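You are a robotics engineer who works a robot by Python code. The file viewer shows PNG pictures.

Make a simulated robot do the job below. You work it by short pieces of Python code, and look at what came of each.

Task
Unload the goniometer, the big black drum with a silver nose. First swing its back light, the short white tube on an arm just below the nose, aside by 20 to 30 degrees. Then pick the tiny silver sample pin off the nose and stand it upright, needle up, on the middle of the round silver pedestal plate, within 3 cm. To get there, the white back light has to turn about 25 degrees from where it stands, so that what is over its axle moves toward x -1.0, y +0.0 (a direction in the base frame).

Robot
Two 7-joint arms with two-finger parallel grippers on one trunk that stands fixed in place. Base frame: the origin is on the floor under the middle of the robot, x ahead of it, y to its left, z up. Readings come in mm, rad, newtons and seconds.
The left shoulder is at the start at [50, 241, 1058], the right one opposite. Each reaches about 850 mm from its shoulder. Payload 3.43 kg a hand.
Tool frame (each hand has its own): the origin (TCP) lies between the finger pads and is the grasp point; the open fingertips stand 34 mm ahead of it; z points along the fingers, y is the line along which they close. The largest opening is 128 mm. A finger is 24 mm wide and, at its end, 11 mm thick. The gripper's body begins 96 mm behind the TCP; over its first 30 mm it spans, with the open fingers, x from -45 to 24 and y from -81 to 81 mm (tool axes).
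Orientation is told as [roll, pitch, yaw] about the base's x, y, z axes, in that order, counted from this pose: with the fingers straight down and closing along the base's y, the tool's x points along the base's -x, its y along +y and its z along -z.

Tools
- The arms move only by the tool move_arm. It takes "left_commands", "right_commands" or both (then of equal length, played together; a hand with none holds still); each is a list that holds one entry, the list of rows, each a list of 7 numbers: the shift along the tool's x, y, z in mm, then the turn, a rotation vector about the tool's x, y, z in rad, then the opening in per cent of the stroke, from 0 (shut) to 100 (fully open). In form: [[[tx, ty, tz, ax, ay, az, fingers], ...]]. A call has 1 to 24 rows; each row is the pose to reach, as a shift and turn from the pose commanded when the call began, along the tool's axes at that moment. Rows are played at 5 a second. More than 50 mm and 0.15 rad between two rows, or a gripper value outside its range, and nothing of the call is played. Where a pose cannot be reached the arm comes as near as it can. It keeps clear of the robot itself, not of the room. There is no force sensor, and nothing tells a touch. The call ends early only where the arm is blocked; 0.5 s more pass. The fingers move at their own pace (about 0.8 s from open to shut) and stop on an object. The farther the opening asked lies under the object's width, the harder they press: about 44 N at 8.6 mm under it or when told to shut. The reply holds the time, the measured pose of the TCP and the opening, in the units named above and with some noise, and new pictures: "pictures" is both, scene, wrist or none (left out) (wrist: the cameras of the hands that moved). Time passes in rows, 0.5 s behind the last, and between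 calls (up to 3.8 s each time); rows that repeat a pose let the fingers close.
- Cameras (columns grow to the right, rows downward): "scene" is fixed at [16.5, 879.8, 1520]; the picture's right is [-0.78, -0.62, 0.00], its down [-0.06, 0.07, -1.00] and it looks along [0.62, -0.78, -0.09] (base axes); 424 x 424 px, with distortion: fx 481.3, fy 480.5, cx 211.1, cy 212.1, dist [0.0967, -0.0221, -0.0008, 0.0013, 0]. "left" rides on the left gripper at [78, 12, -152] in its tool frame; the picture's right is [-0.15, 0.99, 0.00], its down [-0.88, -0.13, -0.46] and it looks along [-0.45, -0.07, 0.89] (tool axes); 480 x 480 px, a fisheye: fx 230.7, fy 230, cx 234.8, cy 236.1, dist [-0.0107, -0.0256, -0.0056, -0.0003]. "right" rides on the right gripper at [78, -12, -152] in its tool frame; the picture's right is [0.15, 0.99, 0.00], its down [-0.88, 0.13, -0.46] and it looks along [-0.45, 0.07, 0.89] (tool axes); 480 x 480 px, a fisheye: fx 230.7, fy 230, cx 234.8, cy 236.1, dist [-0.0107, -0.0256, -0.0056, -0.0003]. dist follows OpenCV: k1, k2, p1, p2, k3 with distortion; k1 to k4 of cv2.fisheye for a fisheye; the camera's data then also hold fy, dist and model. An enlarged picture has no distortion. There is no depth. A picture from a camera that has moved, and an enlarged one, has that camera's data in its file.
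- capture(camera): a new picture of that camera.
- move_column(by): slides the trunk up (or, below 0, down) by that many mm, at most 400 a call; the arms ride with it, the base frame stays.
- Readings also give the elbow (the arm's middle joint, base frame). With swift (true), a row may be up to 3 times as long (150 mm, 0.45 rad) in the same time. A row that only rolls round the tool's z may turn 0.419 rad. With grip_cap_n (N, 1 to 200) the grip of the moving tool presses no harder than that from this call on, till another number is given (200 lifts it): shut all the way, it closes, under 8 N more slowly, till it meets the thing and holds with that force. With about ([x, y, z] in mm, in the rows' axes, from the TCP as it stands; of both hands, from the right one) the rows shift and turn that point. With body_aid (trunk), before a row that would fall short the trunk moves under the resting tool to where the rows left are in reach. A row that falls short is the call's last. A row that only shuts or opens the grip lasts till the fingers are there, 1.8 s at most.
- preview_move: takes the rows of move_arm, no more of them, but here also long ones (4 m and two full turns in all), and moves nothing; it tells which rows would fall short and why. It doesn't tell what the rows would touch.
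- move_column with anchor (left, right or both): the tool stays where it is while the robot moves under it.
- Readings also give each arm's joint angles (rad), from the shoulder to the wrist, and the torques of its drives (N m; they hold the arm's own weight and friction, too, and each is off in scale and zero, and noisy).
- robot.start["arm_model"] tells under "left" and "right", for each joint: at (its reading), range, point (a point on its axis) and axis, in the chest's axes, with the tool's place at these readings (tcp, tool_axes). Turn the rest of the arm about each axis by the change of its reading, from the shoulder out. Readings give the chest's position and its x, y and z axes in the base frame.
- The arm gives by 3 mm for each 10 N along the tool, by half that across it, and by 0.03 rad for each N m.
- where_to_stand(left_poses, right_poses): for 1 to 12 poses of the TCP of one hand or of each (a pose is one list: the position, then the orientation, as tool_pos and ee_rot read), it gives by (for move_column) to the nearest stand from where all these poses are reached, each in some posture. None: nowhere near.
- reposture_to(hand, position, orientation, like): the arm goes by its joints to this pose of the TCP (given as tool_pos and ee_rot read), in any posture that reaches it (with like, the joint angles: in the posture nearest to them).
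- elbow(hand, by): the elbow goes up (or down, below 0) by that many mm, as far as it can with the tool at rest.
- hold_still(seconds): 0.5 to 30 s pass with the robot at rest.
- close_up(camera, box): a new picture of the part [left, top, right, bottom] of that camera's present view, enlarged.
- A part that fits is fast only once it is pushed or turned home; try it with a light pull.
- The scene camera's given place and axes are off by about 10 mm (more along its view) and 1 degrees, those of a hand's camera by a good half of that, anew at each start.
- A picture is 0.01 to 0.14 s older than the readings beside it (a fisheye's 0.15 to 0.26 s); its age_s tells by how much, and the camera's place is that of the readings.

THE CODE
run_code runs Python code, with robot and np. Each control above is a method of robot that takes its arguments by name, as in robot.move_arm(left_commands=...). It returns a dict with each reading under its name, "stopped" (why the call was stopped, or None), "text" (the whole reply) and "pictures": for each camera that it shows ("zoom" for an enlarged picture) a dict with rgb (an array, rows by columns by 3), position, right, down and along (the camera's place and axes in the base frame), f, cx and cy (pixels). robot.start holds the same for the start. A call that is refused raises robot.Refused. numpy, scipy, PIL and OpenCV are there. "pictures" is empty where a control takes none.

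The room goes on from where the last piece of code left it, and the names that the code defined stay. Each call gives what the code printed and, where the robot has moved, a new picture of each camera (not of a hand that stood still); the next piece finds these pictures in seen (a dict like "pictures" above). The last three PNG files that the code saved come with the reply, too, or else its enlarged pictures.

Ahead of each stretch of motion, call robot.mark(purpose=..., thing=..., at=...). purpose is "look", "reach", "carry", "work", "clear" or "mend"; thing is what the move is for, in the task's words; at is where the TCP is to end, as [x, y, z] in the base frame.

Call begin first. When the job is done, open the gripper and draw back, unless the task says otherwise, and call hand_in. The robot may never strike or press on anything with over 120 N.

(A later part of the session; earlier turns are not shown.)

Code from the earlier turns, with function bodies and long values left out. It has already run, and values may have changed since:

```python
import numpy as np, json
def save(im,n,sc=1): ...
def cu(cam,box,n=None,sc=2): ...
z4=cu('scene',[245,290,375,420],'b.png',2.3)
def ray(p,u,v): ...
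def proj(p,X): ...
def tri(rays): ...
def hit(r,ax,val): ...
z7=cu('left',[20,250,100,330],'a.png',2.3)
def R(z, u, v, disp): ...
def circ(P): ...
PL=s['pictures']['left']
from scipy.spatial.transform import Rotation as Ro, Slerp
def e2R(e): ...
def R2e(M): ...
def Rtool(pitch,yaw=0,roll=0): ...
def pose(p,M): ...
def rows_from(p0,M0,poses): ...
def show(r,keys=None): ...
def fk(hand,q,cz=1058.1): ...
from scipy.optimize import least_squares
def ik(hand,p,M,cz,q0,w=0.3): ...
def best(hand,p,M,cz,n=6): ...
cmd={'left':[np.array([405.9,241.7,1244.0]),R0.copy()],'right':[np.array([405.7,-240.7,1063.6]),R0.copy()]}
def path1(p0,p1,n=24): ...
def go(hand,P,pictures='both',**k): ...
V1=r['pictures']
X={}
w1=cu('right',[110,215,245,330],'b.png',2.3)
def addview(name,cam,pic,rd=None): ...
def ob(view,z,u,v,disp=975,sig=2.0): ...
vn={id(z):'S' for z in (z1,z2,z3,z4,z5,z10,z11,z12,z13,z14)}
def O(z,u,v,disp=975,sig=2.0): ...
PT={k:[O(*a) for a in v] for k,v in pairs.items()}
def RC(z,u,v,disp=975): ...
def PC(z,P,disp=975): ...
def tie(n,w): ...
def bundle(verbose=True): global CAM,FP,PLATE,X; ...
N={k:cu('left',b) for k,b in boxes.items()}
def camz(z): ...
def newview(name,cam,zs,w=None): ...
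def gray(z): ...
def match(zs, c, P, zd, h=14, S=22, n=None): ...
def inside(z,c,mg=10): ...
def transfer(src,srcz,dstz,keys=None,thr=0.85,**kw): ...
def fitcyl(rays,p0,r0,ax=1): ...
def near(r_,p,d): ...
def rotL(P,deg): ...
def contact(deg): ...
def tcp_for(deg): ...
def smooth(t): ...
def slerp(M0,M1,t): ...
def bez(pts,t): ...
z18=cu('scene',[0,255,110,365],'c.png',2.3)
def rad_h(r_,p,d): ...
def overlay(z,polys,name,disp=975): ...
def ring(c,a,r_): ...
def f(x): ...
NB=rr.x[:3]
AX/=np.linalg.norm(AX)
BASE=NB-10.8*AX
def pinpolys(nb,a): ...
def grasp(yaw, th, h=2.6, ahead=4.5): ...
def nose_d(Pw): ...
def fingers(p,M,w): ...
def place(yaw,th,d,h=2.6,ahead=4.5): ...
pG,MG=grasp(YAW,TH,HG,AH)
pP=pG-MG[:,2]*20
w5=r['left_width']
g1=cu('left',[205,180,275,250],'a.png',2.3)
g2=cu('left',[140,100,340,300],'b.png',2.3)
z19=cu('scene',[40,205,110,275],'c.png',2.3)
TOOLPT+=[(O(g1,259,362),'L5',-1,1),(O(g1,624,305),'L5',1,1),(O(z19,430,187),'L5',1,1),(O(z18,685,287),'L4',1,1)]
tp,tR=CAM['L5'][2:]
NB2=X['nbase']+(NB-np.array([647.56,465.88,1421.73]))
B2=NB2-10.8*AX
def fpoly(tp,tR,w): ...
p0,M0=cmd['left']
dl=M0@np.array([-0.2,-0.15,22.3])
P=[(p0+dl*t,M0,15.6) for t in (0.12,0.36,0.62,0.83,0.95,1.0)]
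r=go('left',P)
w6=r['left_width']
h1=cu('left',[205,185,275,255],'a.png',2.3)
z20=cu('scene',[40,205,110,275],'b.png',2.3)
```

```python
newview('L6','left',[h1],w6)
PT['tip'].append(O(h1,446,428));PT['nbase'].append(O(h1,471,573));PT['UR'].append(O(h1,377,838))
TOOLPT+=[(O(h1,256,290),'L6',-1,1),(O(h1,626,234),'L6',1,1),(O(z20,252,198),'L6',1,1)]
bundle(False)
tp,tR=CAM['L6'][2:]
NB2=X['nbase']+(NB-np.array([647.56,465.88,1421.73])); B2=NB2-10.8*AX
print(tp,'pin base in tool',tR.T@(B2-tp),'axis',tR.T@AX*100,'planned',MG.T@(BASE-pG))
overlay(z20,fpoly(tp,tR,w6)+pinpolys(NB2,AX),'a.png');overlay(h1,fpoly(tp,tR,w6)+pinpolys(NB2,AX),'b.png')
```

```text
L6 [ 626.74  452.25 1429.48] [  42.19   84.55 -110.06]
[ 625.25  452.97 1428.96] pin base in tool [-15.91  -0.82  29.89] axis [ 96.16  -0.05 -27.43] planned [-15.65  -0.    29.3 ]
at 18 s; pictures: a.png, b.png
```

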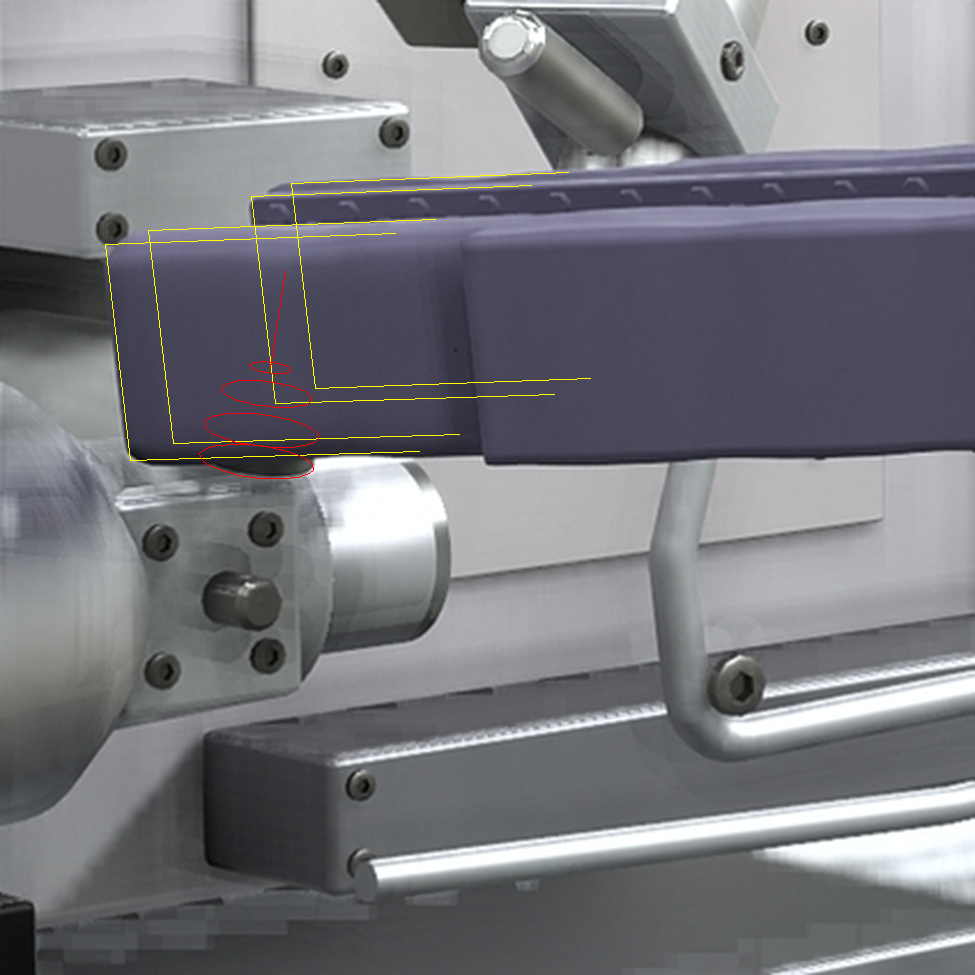

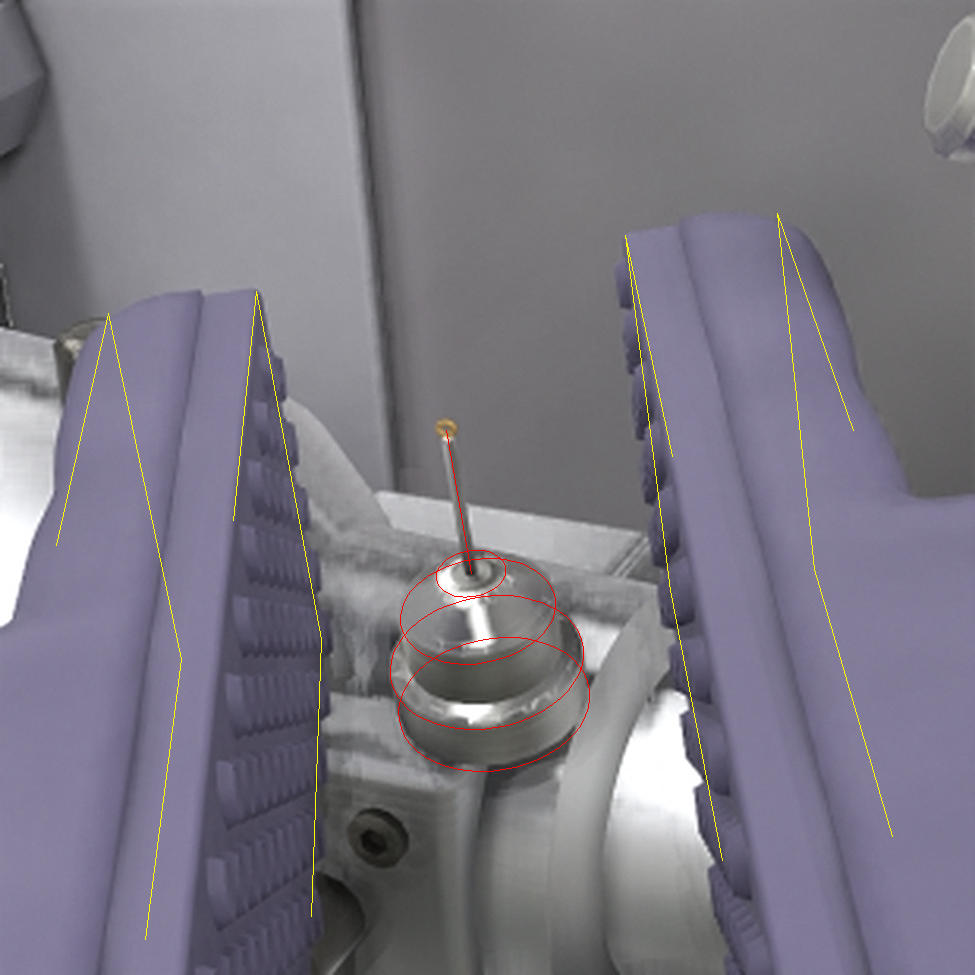

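```python
p0,M0=cmd['left']
pg=p0+M0@np.array([-0.6,-0.7,0.4])
robot.mark(purpose='reach',thing='sample pin',at=[float(v) for v in pg])
r=go('left',[(pg,M0,15.6),(pg,M0,0),(pg,M0,0)],grip_cap_n=15); w7=r['left_width']
h2=cu('left',[205,185,275,255],'a.png',2.3)
z21=cu('scene',[40,205,110,275],'b.png',2.3); vn[id(z21)]='S'
```

```text
stopped None | pos [625.6, 455.4, 1427.7] err [-0.77 -0.58 -0.09] rot err [ 0.04 -0.08 -0.1 ] w 10.7
 q [2.351, 0.942, -1.745, 1.484, -2.398, 1.192, 1.07] tq [10.78, -4.52, 5.28, -1.64, -0.84, -0.52, 0.05] elbow [189.9, 479.3, 1294.4] chest [0.4, -0.5, 1156.9]
at 19 s; pictures: scene, left, a.png, b.png
```

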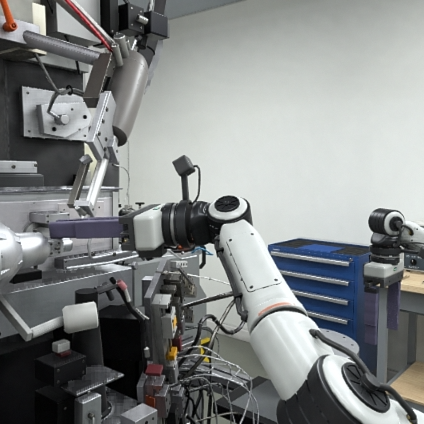

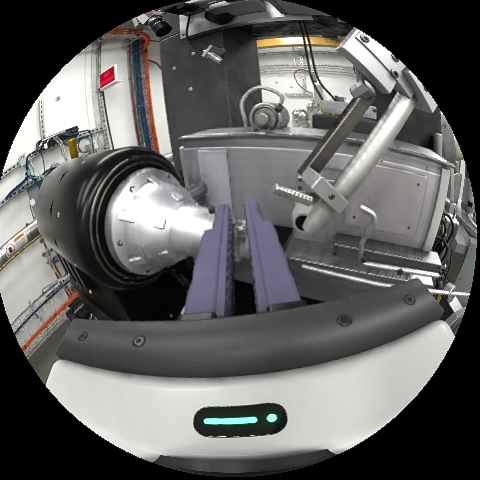

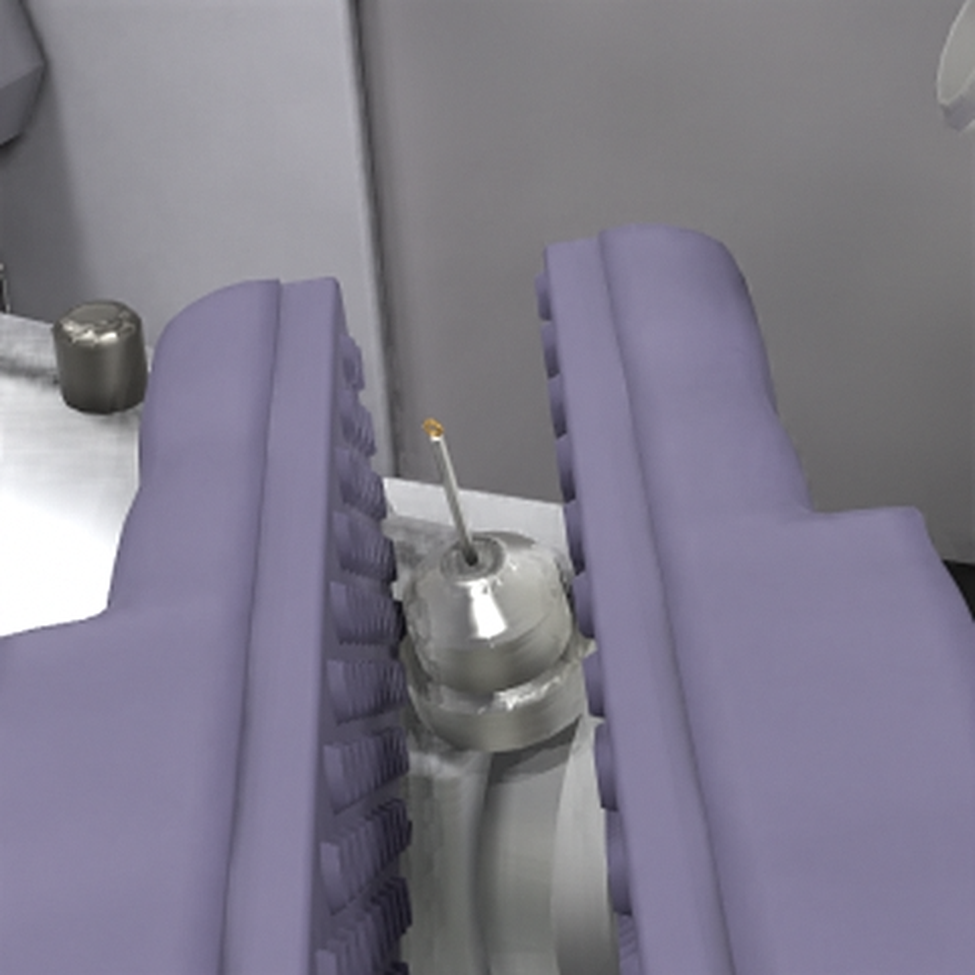

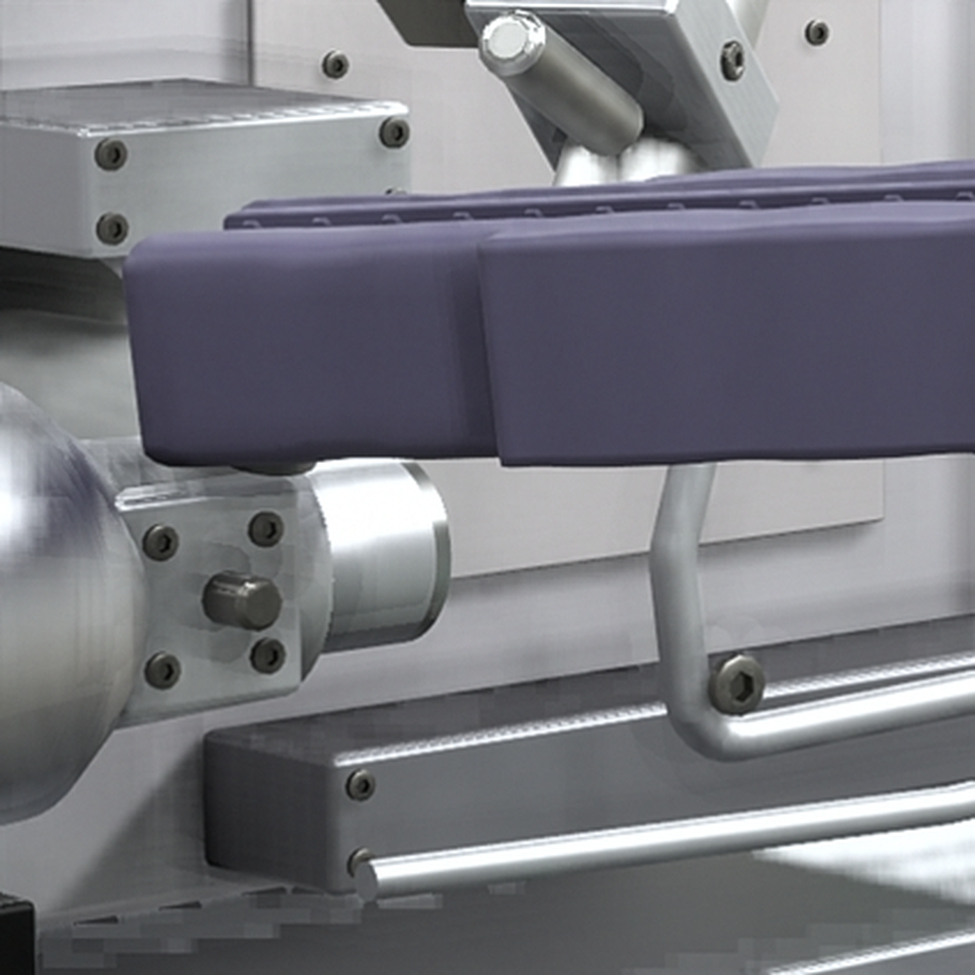

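```python
newview('L7','left',[h2],w7)
def toolray(z,u,v,disp=975):
    o,d_=RC(z,u,v,disp); tp,tR=CAM[vn[id(z)]][2:]; return tR.T@(o-tp),tR.T@d_
h3=cu('left',[225,210,255,245],'a.png',2.3); vn[id(h3)]='L7'
def pinfit(z,tip,nb,flange,z0=29.0):
    rt_,rn=toolray(z,*tip),toolray(z,*nb); fl=[toolray(z,*a) for a in flange]
    def f(x):
        b=x[:3];a=np.r_[1,x[3:5]];a/=np.linalg.norm(a)
        out=list(np.cross(b+a*21.95-rt_[0],rt_[1]))+list(np.cross(b+a*10.8-rn[0],rn[1]))
        for o,u in fl:
            t=(b+a*0.15-o)@a/(u@a); out.append(np.linalg.norm(o+u*t-b-a*0.15)-5.85)
        return np.r_[out,0.05*(b[2]-z0)]
    rr=least_squares(f,[-15.5,0,29,0,-0.28]); a=np.r_[1,rr.x[3:5]];a/=np.linalg.norm(a)
    print('base',rr.x[:3],'axis',a*100,'pitch',np.degrees(np.arctan2(-a[2],a[0])).round(1),'side',np.degrees(np.arcsin(a[1])).round(1),'res',np.abs(rr.fun).max().round(2)); return rr.x[:3],a
pinfit(h1,(446,428),(471,573),[(410,733),(445,758),(490,764),(540,752),(575,722)],29.9)
bT,aT=pinfit(h2,(433,428),(472,559),[(425,727),(460,747),(500,751),(545,740),(578,715)])
```

```text
L7 [ 625.72  454.73 1427.72] [  42.59   84.54 -109.61]
base [-16.17  -0.8   30.91] axis [ 95.85  -0.27 -28.5 ] pitch 16.6 side -0.2 res 0.08
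base [-13.25   0.19  27.76] axis [ 92.69  -6.95 -36.88] pitch 21.7 side -4.0 res 0.09
at 19 s; pictures: a.png
```

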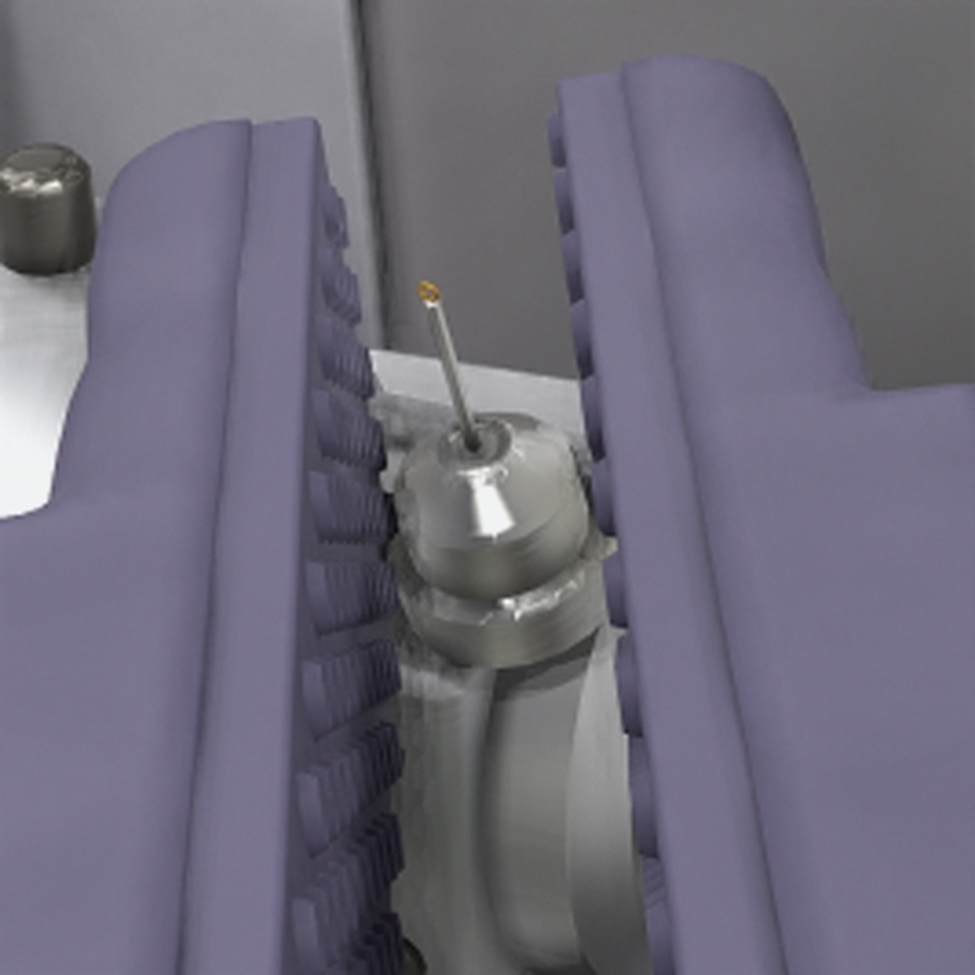

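```python
z22=cu('scene',[170,250,330,424],'a.png',2.3); vn[id(z22)]='S'
save(N['y6']['rgb'][150:310,270:430],'b.png',975/160)
print('shelf corner',tri([RC(z4,575,805),RC(z7,808,192),RC(w1,815,287)]))
print(PC(z22,[632,-342,1030]))
```

```text
shelf corner (array([ 554.59, -247.97,  926.51]), [1.1, 1.1, 0.6])
[838.37 517.5 ]
at 19 s; pictures: a.png, b.png
```

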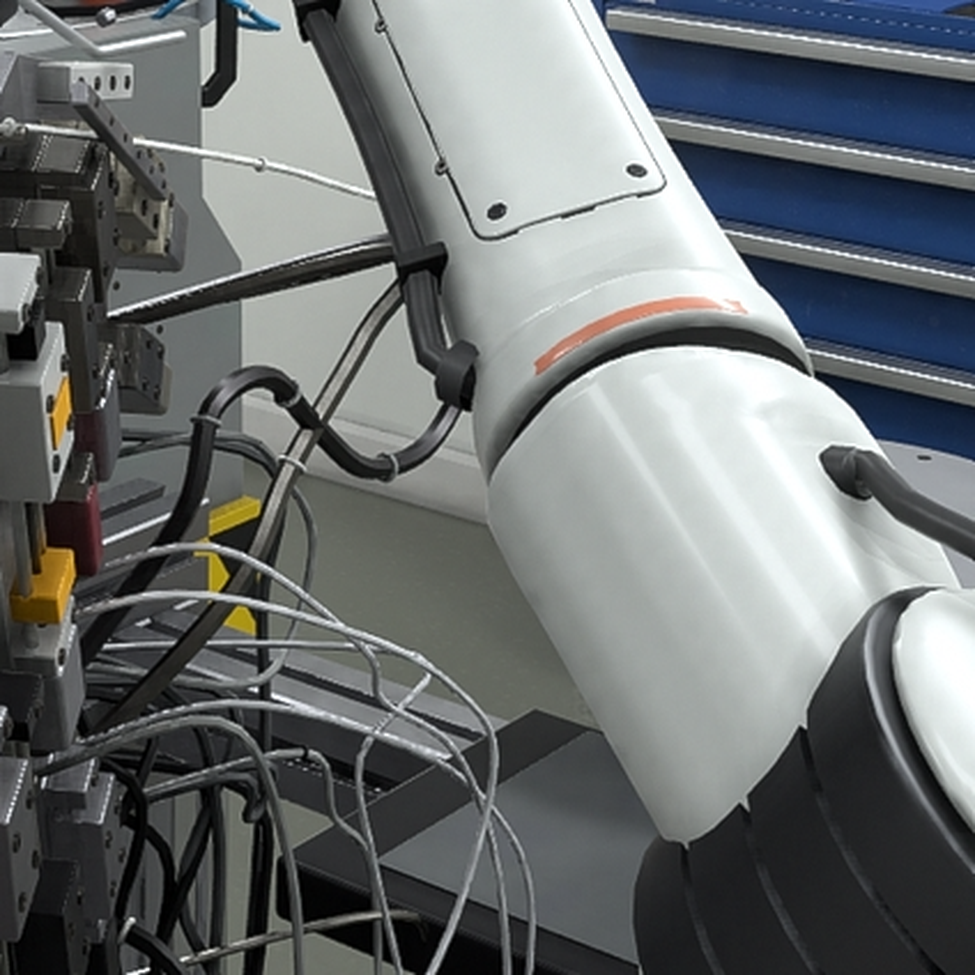

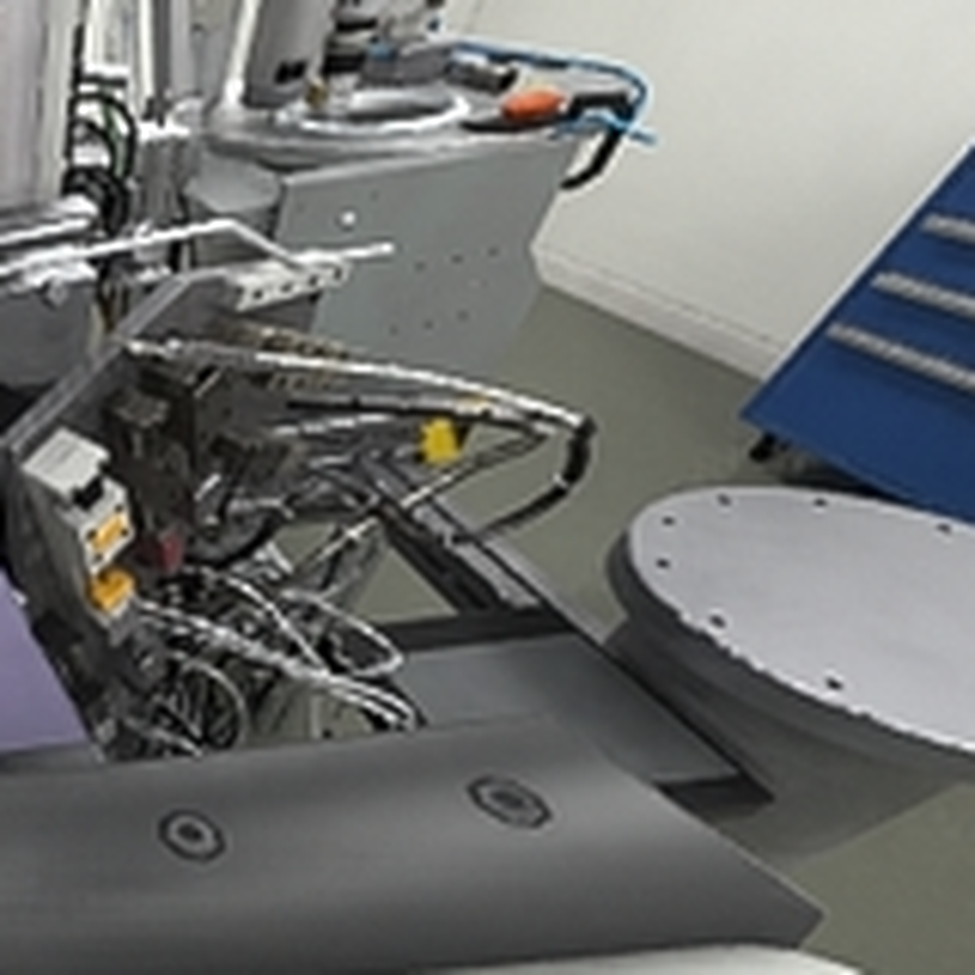

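```python
SV=V1['scene']; vn[id(SV)]='S'; vn[id(PL)]='L0'
def c6(u,v): return RC(N['y6'],270+(u+.5)*160/975-.5,150+(v+.5)*160/975-.5,480)
print('black end',tri([RC(SV,245,293,424),c6(588,425)]))
print('black low',tri([RC(z22,388,466),c6(452,540)]))
for a in [(403,660),(415,720),(400,700)]:
  for b in [(495,745),(530,880),(430,678),(460,760)]:
    Q,e=tri([RC(z22,*b),c6(*a)])
    if e[0]<6: print(a,b,Q,e)
for uv in [(315,585),(352,490),(425,490)]:
    print(uv,[hit(RC(PL,*uv,1008),2,h) for h in (900,1000,1100,1150)])
```

```text
black end (array([ 642.48,  -17.52, 1232.  ]), [1.5, 1.5])
black low (array([ 653.11,   10.72, 1143.89]), [1.6, 1.6])
(403, 660) (430, 678) [ 610.27   41.02 1076.91] [0.4, 0.4]
(415, 720) (495, 745) [ 571.22   54.05 1066.  ] [0.3, 0.3]
(400, 700) (460, 760) [ 598.32   37.69 1046.22] [0.2, 0.2]
(315, 585) [array([677.68, -43.94, 900.  ]), array([ 606.71,   15.44, 1000.  ]), array([ 535.75,   74.81, 1100.  ]), array([ 500.27,  104.5 , 1150.  ])]
(352, 490) [array([548.89,  51.28, 900.  ]), array([ 504.36,   91.11, 1000.  ]), array([ 459.83,  130.94, 1100.  ]), array([ 437.57,  150.86, 1150.  ])]
(425, 490) [array([562.45, 136.29, 900.  ]), array([ 515.14,  158.67, 1000.  ]), array([ 467.82,  181.05, 1100.  ]), array([ 444.17,  192.24, 1150.  ])]
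at 19 s; pictures: none, as the robot has not moved
```

```python
p0,M0=cmd['left']
pL=p0+AX*10-M0[:,2]*62
P=[(bez([p0,p0+AX*13,p0+AX*12-M0[:,2]*15,pL],t),M0,0) for t in (0.04,0.12,0.25,0.42,0.6,0.76,0.89,0.97,1.0)]
robot.mark(purpose='carry',thing='sample pin',at=[float(v) for v in pL])
r=go('left',P); w8=r['left_width']
h4=cu('left',[205,185,275,255],'a.png',2.3)
z23=cu('scene',[40,195,130,285],'b.png',2.3); vn[id(z23)]='S'
```

```text
stopped None | pos [569.3, 425.1, 1443.9] err [-0.22 -1.7   1.88] rot err [-0.13 -0.04 -0.15] w 10.7
 q [2.429, 0.988, -1.691, 1.669, -2.363, 1.37, 1.077] tq [9.33, -5.33, 5.11, -2.18, -0.84, -0.49, -0.01] elbow [173.4, 491.7, 1299.4] chest [0.4, -0.5, 1156.9]
at 21 s; pictures: scene, left, a.png, b.png
```

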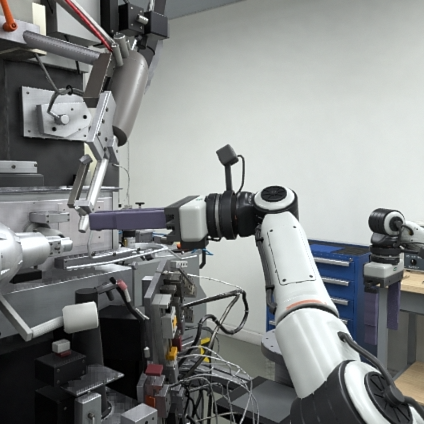

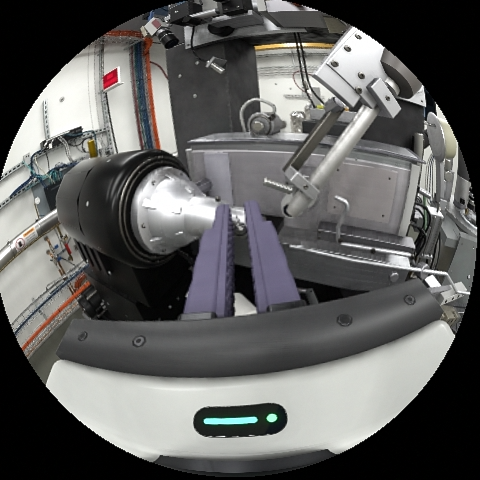

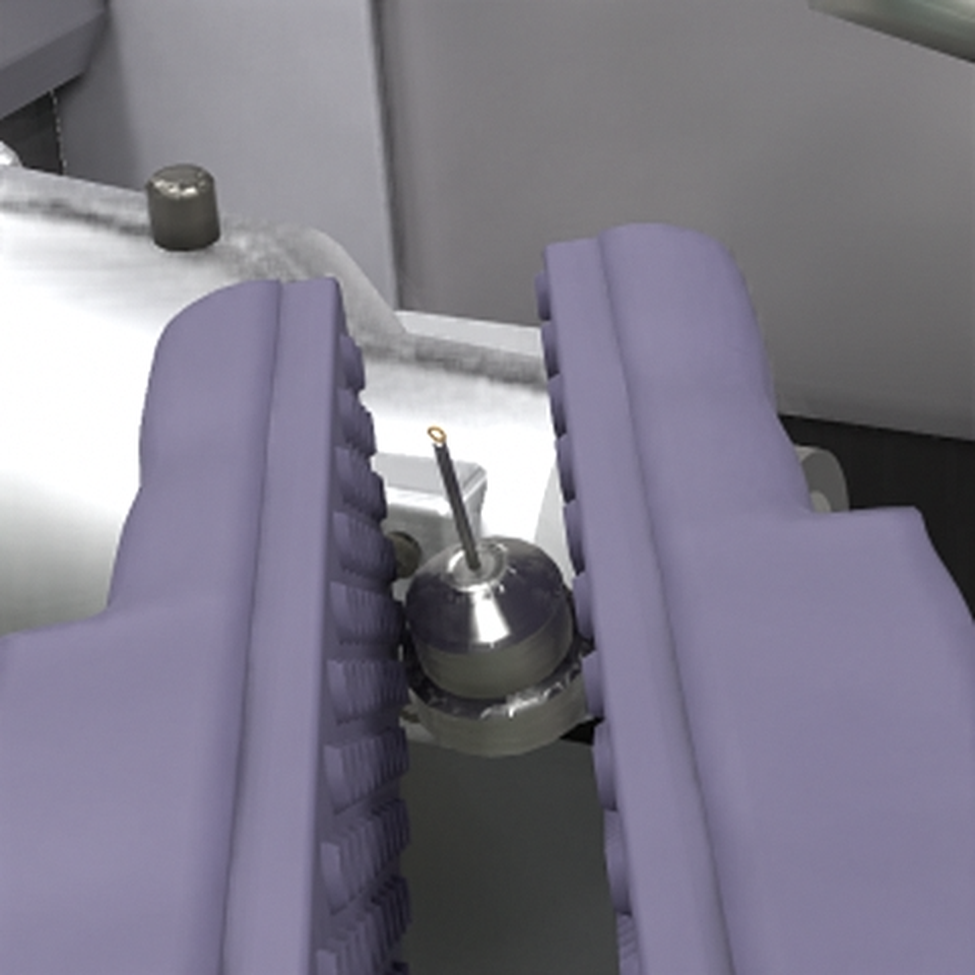

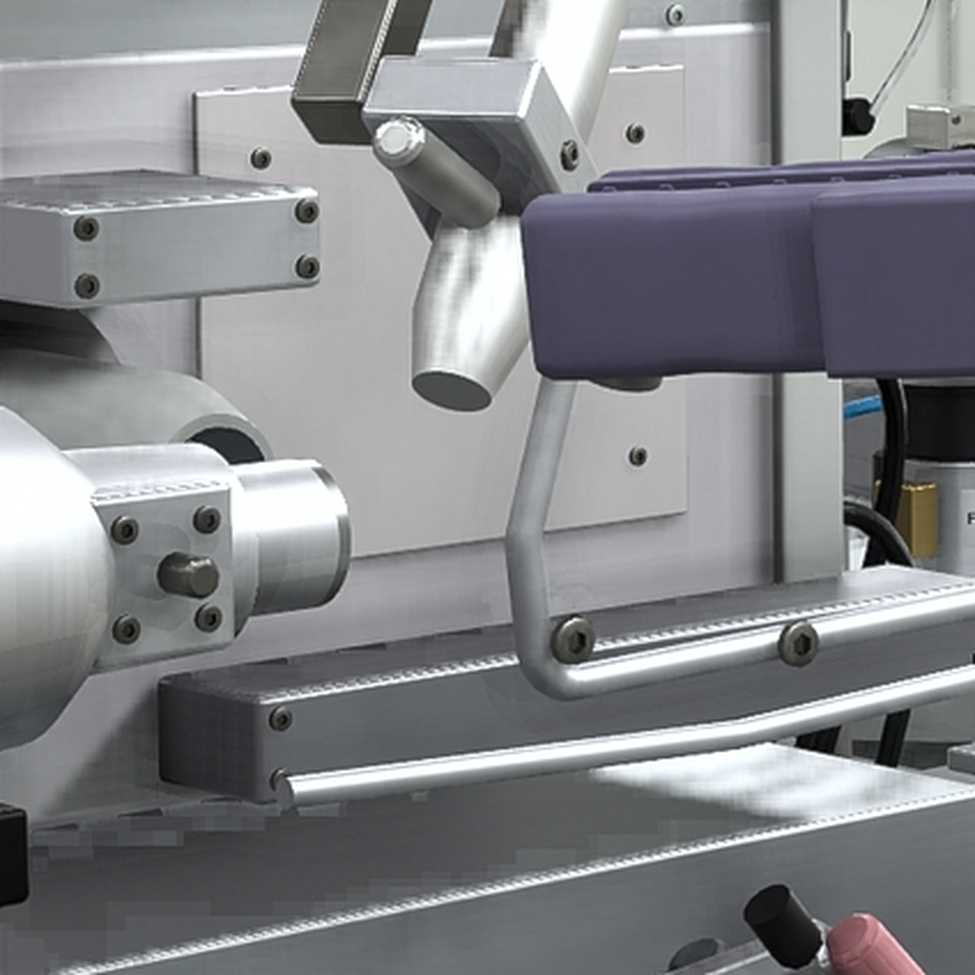

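```python
newview('L8','left',[h4],w8)
PT['topscrew'].append(O(h4,181,175,sig=4)); PT['blkTR'].append(O(h4,482,468,sig=6))
TOOLPT+=[(O(h4,333,278),'L8',-1,1),(O(h4,549,244),'L8',1,1),(O(z23,589,184),'L8',1,1)]
bundle(False)
def pinfit2(z,tip,nb,flange,extra,view):
    rt_,rn=toolray(z,*tip),toolray(z,*nb); fl=[toolray(z,*a) for a in flange]
    tp,tR=CAM[view][2:]; fl+=[(tR.T@(o-tp),tR.T@d_) for o,d_ in extra]
    def f(x):
        b=x[:3];a=np.r_[1,x[3:5]];a/=np.linalg.norm(a)
        out=list(np.cross(b+a*21.95-rt_[0],rt_[1]))+list(np.cross(b+a*10.8-rn[0],rn[1]))
        C_=np.array(ring(b+a*0.15,a,5.85)); C_=np.array([C_[i]+(C_[i+1]-C_[i])*t for i in range(49) for t in np.linspace(0,1,8)])
        for o,u in fl: out.append(np.linalg.norm(np.cross(C_-o,u),axis=1).min())
        return np.r_[out,0.05*(b[2]-30)]
    rr=least_squares(f,[-15,0,29.5,-0.07,-0.38],diff_step=1e-3,x_scale=[1,1,1,.05,.05]); a=np.r_[1,rr.x[3:5]];a/=np.linalg.norm(a)
    print('base',rr.x[:3],'axis',a*100,'pitch',np.degrees(np.arctan2(-a[2],a[0])).round(1),'side',np.degrees(np.arcsin(a[1])).round(1),'res',rr.fun.round(2)); return rr.x[:3],a
bT,aT=pinfit2(h4,(436,435),(475,566),[(425,732),(460,752),(500,757),(545,745),(580,722)],[RC(z23,*a) for a in [(603,386),(632,392),(659,387)]],'L8')
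tp,tR=CAM['L8'][2:]
overlay(z23,fpoly(tp,tR,w8)+pinpolys(tp+tR@(bT+10.8*aT),tR@aT),'a.png');overlay(h4,fpoly(tp,tR,w8)+pinpolys(tp+tR@(bT+10.8*aT),tR@aT),'b.png')
print(PLATE)
```

```text
L8 [ 569.35  424.97 1441.39] [  42.41   84.58 -109.8 ]
base [-14.14   0.16  28.9 ] axis [ 92.68  -6.54 -36.99] pitch 21.8 side -3.8 res [ 0.04 -0.02  0.01 -0.08  0.01 -0.03  0.17  0.07  0.1   0.08  0.16  0.04  0.09  0.38 -0.06]
[ 641.78 -340.66 1028.39  118.26   -0.  ]
at 21 s; pictures: a.png, b.png
```

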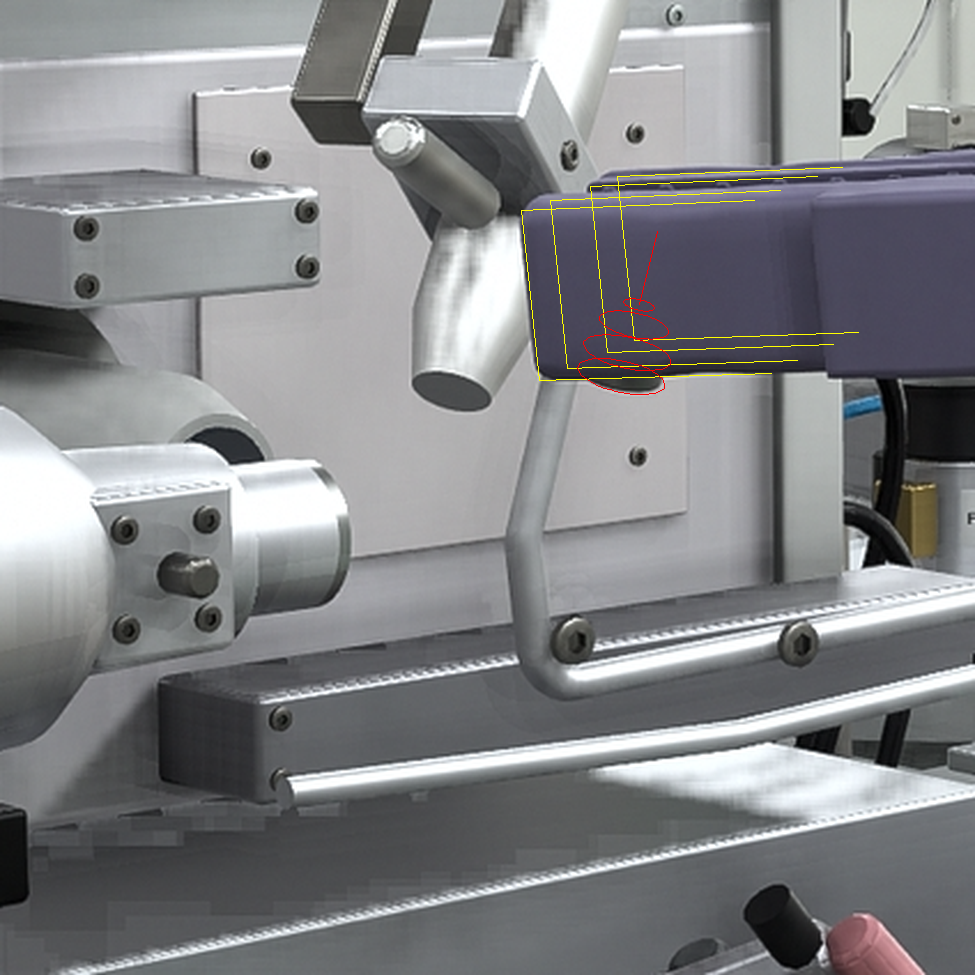

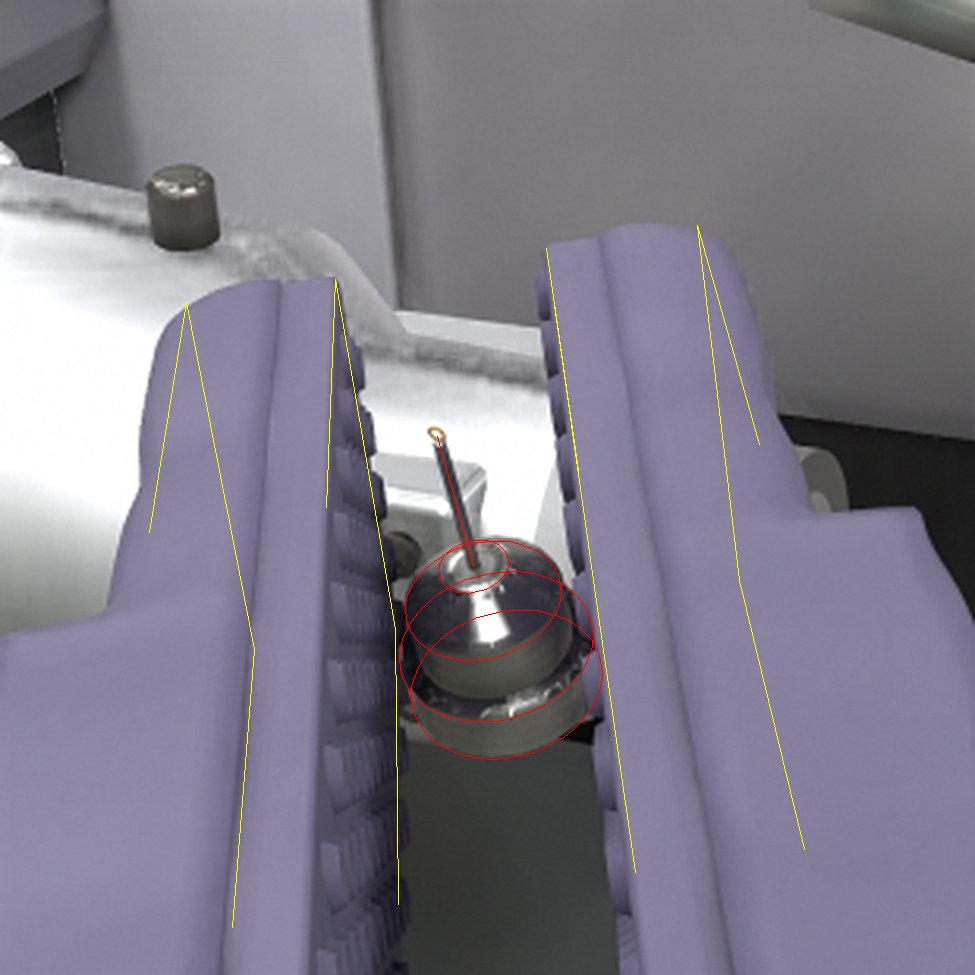

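```python
def place2(yaw,th,d,gap):
    M=Rtool(th,yaw); f_=np.array([np.cos(np.radians(yaw)),np.sin(np.radians(yaw)),0])
    return np.array(PLATE[:3])-f_*d+[0,0,gap+0.65]-M@bT,M
pH,MH=place2(-54,17,16,22); print(pH)
p0,M0=cmd['left']
ctrl=[p0,[500,380,1445],[500,0,1400],[560,-240,1200],pH]
ts=np.linspace(0,1,400); C_=np.array([bez(ctrl,t) for t in ts]); L=np.r_[0,np.cumsum(np.linalg.norm(np.diff(C_,axis=0),axis=1))]
v=np.array([0.2,0.45,0.7,0.9]+[1]*14+[0.9,0.72,0.52,0.32,0.15,0.04]); sL=np.cumsum(v)/v.sum(); print(L[-1],L[-1]/v.sum())
PLf=[(bez(ctrl,np.interp(a*L[-1],L,ts)),slerp(M0,MH,smooth(a)*0.5+a*0.5),0) for a in sL]
pr0,Mr0=cmd['right']; pr1=np.array([390,-480,1110.]); Mr1=e2R(np.radians([0,-28,12]))
PRt=[(bez([pr0,[380,-420,1160],pr1],smooth(min(1,(i+1)/14))),slerp(Mr0,Mr1,smooth(min(1,(i+1)/14))),100) for i in range(24)]
q=np.array(r['left_joint angles']);qr=np.array(r['right_joint angles'])
for (p,M,g),(p2,M2,_) in zip(PLf,PRt):
    q,e=ik('left',p,M,1158,q); qr,e2=ik('right',p2,M2,1158,qr); J=fk('left',q,1158)[2]; print(p,'tip',p+34*M[:,2],q,round(e,1),J[3].round(),J[5].round(),'R',round(e2,1))
print(qr)
print(robot.preview_move(left_commands=[rows_from(p0,M0,PLf)],right_commands=[rows_from(pr0,Mr0,PRt)])['text'])
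for d in (4,8,12,16):
    print(d,robot.preview_move(left_commands=[rows_from(p0,M0,PLf[1::2]+[(*place2(-54,17,d,0),0)])],right_commands=[rows_from(pr0,Mr0,PRt[1::2]+[PRt[-1]])])['text'])
```

```text
[ 618.69 -308.61 1073.01]
869.8670466824586 46.02471146468035
[ 562.65  420.7  1442.13] tip [ 592.79  436.25 1439.66] [ 2.44  0.99 -1.69  1.7  -2.35  1.39  1.08] 0.0 [ 172.  491. 1299.] [ 353.  313. 1459.] R 0.0
[ 551.5   403.36 1441.21] tip [ 581.92  418.32 1438.67] [ 2.45  0.99 -1.68  1.75 -2.33  1.43  1.1 ] 0.0 [ 170.  491. 1301.] [ 340.  299. 1459.] R 0.0
[ 540.49  373.31 1437.94] tip [ 571.39  387.22 1435.28] [ 2.46  0.97 -1.66  1.81 -2.31  1.47  1.13] 0.0 [ 171.  487. 1306.] [ 326.  277. 1456.] R 0.0
[ 531.72  333.32 1431.72] tip [ 563.29  345.64 1428.87] [ 2.47  0.93 -1.64  1.87 -2.27  1.51  1.18] 0.0 [ 177.  479. 1315.] [ 313.  248. 1451.] R 0.0
[ 525.82  288.56 1422.87] tip [ 558.09  298.78 1419.76] [ 2.46  0.87 -1.62  1.92 -2.24  1.53  1.24] 0.0 [ 185.  467. 1324.] [ 302.  218. 1444.] R 0.0
[ 522.47  243.9  1412.3 ] tip [ 555.38  251.73 1408.87] [ 2.45  0.81 -1.61  1.96 -2.21  1.53  1.29] 0.0 [ 195.  454. 1333.] [ 294.  189. 1436.] R 0.0
[ 520.99  199.53 1400.15] tip [ 554.37  204.72 1396.35] [ 2.43  0.75 -1.59  1.98 -2.19  1.51  1.34] 0.0 [ 207.  439. 1340.] [ 289.  163. 1426.] R 0.0
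[ 520.99  155.58 1386.5 ] tip [ 554.65  157.92 1382.27] [ 2.4   0.69 -1.58  1.99 -2.19  1.48  1.38] 0.0 [ 220.  424. 1344.] [ 287.  139. 1416.] R 0.0
[ 522.27  112.14 1371.37] tip [ 555.94  111.48 1366.68] [ 2.37  0.62 -1.57  1.99 -2.19  1.44  1.41] 0.0 [ 234.  407. 1347.] [ 289.  117. 1404.] R 0.0
[ 524.68   69.28 1354.77] tip [ 558.07   65.55 1349.57] [ 2.33  0.56 -1.56  1.98 -2.21  1.38  1.43] 0.0 [ 249.  389. 1346.] [ 293.   95. 1391.] R 0.0
[ 528.14   27.11 1336.67] tip [ 560.96   20.3  1330.95] [ 2.28  0.49 -1.57  1.96 -2.24  1.31  1.45] 0.0 [ 264.  371. 1343.] [ 300.   74. 1376.] R 0.0
[ 532.61  -14.28 1317.06] tip [ 564.55  -24.11 1310.79] [ 2.23  0.43 -1.57  1.93 -2.27  1.23  1.45] 0.0 [ 279.  352. 1336.] [ 311.   54. 1360.] R 6.9
[ 538.06  -54.77 1295.87] tip [ 568.85  -67.48 1289.06] [ 2.18  0.36 -1.58  1.88 -2.31  1.15  1.45] 0.0 [ 295.  332. 1327.] [ 324.   33. 1343.] R 12.9
[ 544.51  -94.22 1273.06] tip [ 573.91 -109.62 1265.71] [ 2.12  0.29 -1.6   1.82 -2.35  1.05  1.43] 0.0 [ 309.  312. 1315.] [ 340.   13. 1324.] R 15.0
[ 551.97 -132.45 1248.56] tip [ 579.81 -150.31 1240.68] [ 2.05  0.22 -1.62  1.74 -2.39  0.95  1.41] 0.0 [ 322.  290. 1300.] [ 359.   -8. 1303.] R 15.0
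[ 560.5  -169.24 1222.27] tip [ 586.66 -189.28 1213.91] [ 1.99  0.14 -1.64  1.65 -2.43  0.84  1.38] 0.0 [ 333.  267. 1283.] [ 379.  -30. 1280.] R 15.0
[ 570.19 -204.3  1194.09] tip [ 594.64 -226.23 1185.29] [ 1.93  0.07 -1.67  1.53 -2.45  0.73  1.34] 0.0 [ 342.  243. 1264.] [ 400.  -52. 1255.] R 15.0
[ 581.18 -237.24 1163.9 ] tip [ 603.95 -260.76 1154.71] [ 1.86 -0.02 -1.7   1.39 -2.45  0.6   1.29] 0.0 [ 347.  216. 1245.] [ 423.  -74. 1228.] R 15.0
[ 592.35 -264.6  1134.88] tip [ 613.72 -289.28 1125.39] [ 1.81 -0.1  -1.74  1.24 -2.44  0.48  1.24] 0.0 [ 349.  191. 1226.] [ 444.  -93. 1201.] R 15.0
[ 602.33 -284.48 1110.33] tip [ 622.68 -309.93 1100.63] [ 1.77 -0.18 -1.79  1.11 -2.39  0.37  1.18] 0.0 [ 347.  168. 1212.] [ 461. -108. 1178.] R 15.0
[ 610.24 -297.41 1091.82] tip [ 629.93 -323.33 1081.99] [ 1.74 -0.24 -1.85  0.99 -2.33  0.28  1.14] 0.0 [ 343.  150. 1203.] [ 474. -117. 1160.] R 15.0
[ 615.45 -304.64 1080.09] tip [ 634.77 -330.8  1070.19] [ 1.73 -0.28 -1.9   0.91 -2.27  0.22  1.11] 0.0 [ 340.  137. 1199.] [ 481. -123. 1149.] R 15.0
[ 618.   -307.8  1074.51] tip [ 637.15 -334.07 1064.57] [ 1.73 -0.31 -1.93  0.87 -2.23  0.19  1.09] 0.0 [ 337.  131. 1197.] [ 485. -125. 1143.] R 15.0
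[ 618.69 -308.61 1073.01] tip [ 637.8  -334.92 1063.07] [ 1.73 -0.31 -1.94  0.86 -2.22  0.18  1.09] 0.0 [ 337.  129. 1197.] [ 486. -126. 1142.] R 15.0
[ 2.97  1.71 -2.28  1.95 -1.52  1.78 -3.  ]
right hand would fall short: row 12, 13, 14, 15, 16, 17, 18, 19, 20, 21, 22, 23, 24 (row 12: joint 7 at its end (1 is at the shoulder); short by 7.0 mm and 0.017 rad; another posture of the arm reaches the last pose; with body_aid the robot looks for a place from which the rows are in reach)
4 left hand would fall short: row 13 (row 13: the arm would meet the robot's body; short by 26.0 mm and 0.0 rad; no clear posture reaches the last pose from here; with body_aid the robot looks for a place from which the rows are in reach)
right hand would fall short: row 6, 7, 8, 9, 10, 11, 12, 13 (row 6: joint 7 at its end (1 is at the shoulder); short by 6.0 mm and 0.017 rad; another posture of the arm reaches the last pose; with body_aid the robot looks for a place from which the rows are in reach)
8 left hand would fall short: row 13 (row 13: the arm would meet the robot's body; short by 24.0 mm and 0.0 rad; no clear posture reaches the last pose from here; with body_aid the robot looks for a place from which the rows are in reach)
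right hand would fall short: row 6, 7, 8, 9, 10, 11, 12, 13 (row 6: joint 7 at its end (1 is at the shoulder); short by 6.0 mm and 0.017 rad; another posture of the arm reaches the last pose; with body_aid the robot looks for a place from which the rows are in reach)
12 right hand would fall short: row 6, 7, 8, 9, 10, 11, 12, 13 (row 6: joint 7 at its end (1 is at the shoulder); short by 6.0 mm and 0.017 rad; another posture of the arm reaches the last pose; with body_aid the robot looks for a place from which the rows are in reach)
16 right hand would fall short: row 6, 7, 8, 9, 10, 11, 12, 13 (row 6: joint 7 at its end (1 is at the shoulder); short by 6.0 mm and 0.017 rad; another posture of the arm reaches the last pose; with body_aid the robot looks for a place from which the rows are in reach)
at 21 s; pictures: scene
```

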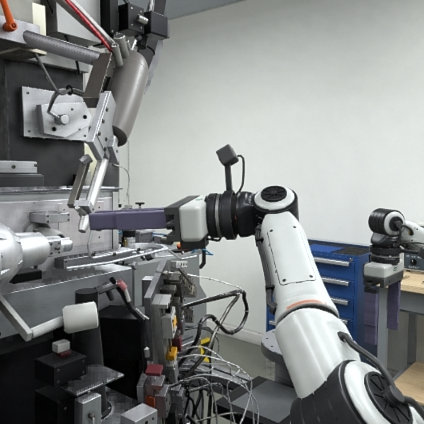

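```python
for pr1,e in [([395,-455,1115],[0,-24,0]),([395,-455,1125],[0,-20,-5]),([390,-450,1140],[0,-15,-5])]:
    pr1=np.array(pr1,float); Mr1=e2R(np.radians(e))
    PRt=[(bez([pr0,[385,-400,1160],pr1],smooth(min(1,(i+1)/14))),slerp(Mr0,Mr1,smooth(min(1,(i+1)/14))),100) for i in range(24)]
    t=robot.preview_move(left_commands=[rows_from(p0,M0,PLf)],right_commands=[rows_from(pr0,Mr0,PRt)])['text']; print(pr1,e,t)
    if t.startswith('every'): break
qr=np.array(r['right_joint angles'])
for p2,M2,_ in PRt[:14]: qr,e2=ik('right',p2,M2,1158,qr)
print(qr,fk('right',qr,1158)[2][[3,5]])
```

```text
[ 395. -455. 1115.] [0, -24, 0] every row is in reach
[ 2.03  1.58 -1.43  1.97 -1.5   1.74 -2.75] [[  64.32 -550.28 1168.3 ]
 [ 298.9  -455.05 1330.55]]
at 21 s; pictures: scene
```

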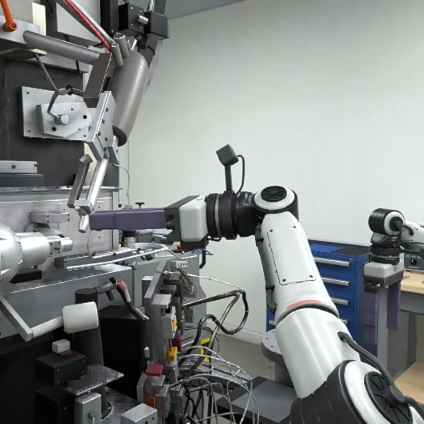

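```python
robot.mark(purpose='carry',thing='sample pin',at=[float(v) for v in pH])
r=robot.move_arm(left_commands=[rows_from(p0,M0,PLf)],right_commands=[rows_from(pr0,Mr0,PRt)],pictures='both')
cmd['left']=[PLf[-1][0],PLf[-1][1]];cmd['right']=[PRt[-1][0],PRt[-1][1]]
show(r); print(np.array(r['left_tool_pos'])-pH,np.degrees(Ro.from_matrix(e2R(r['left_ee_rot'])@MH.T).as_rotvec())); w9=r['left_width']; V9=r['pictures']
k1=cu('left',[205,185,275,255],'a.png',2.3)
k2=cu('left',[100,110,380,330],'b.png',2.3)
k3=cu('right',[190,190,370,330],'c.png',2.3)
```

```text
stopped None
clock 26.7
left_tool_pos [619.1, -309.8, 1074.1]
left_ee_rot [-0.003, 1.279, 2.199]
left_width 10.7
left_joint angles [1.712, -0.304, -1.906, 0.871, -2.246, 0.199, 1.072]
left_joint torques [14.76, 2.01, 5.06, -2.41, -0.25, -0.43, 0.1]
left_elbow [337.0, 130.0, 1192.1]
right_tool_pos [395.2, -456.3, 1115.1]
right_ee_rot [0.001, -0.417, -0.001]
right_width 128.0
right_joint angles [2.192, 1.576, -1.588, 1.965, -1.499, 1.745, -2.744]
right_joint torques [4.26, -5.37, 3.61, -1.2, 0.11, -0.68, -0.01]
right_elbow [62.3, -547.5, 1168.9]
left joints allow a turn about the tool's z of [0.0, -1.745]
right joints allow a turn about the tool's z of [5.76, -0.175]
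trunk travel left (down, up) [-329.0, 72.0]
chest position [0.4, -0.5, 1157.3]
chest axes [[1.0, 0.0, 0.0], [0.0, 1.0, 0.0001], [0.0, -0.0001, 1.0]]
[ 0.41 -1.19  1.09] [-0.2  -0.21  0.16]
at 27 s; pictures: scene, right, left, a.png, b.png, c.png
```

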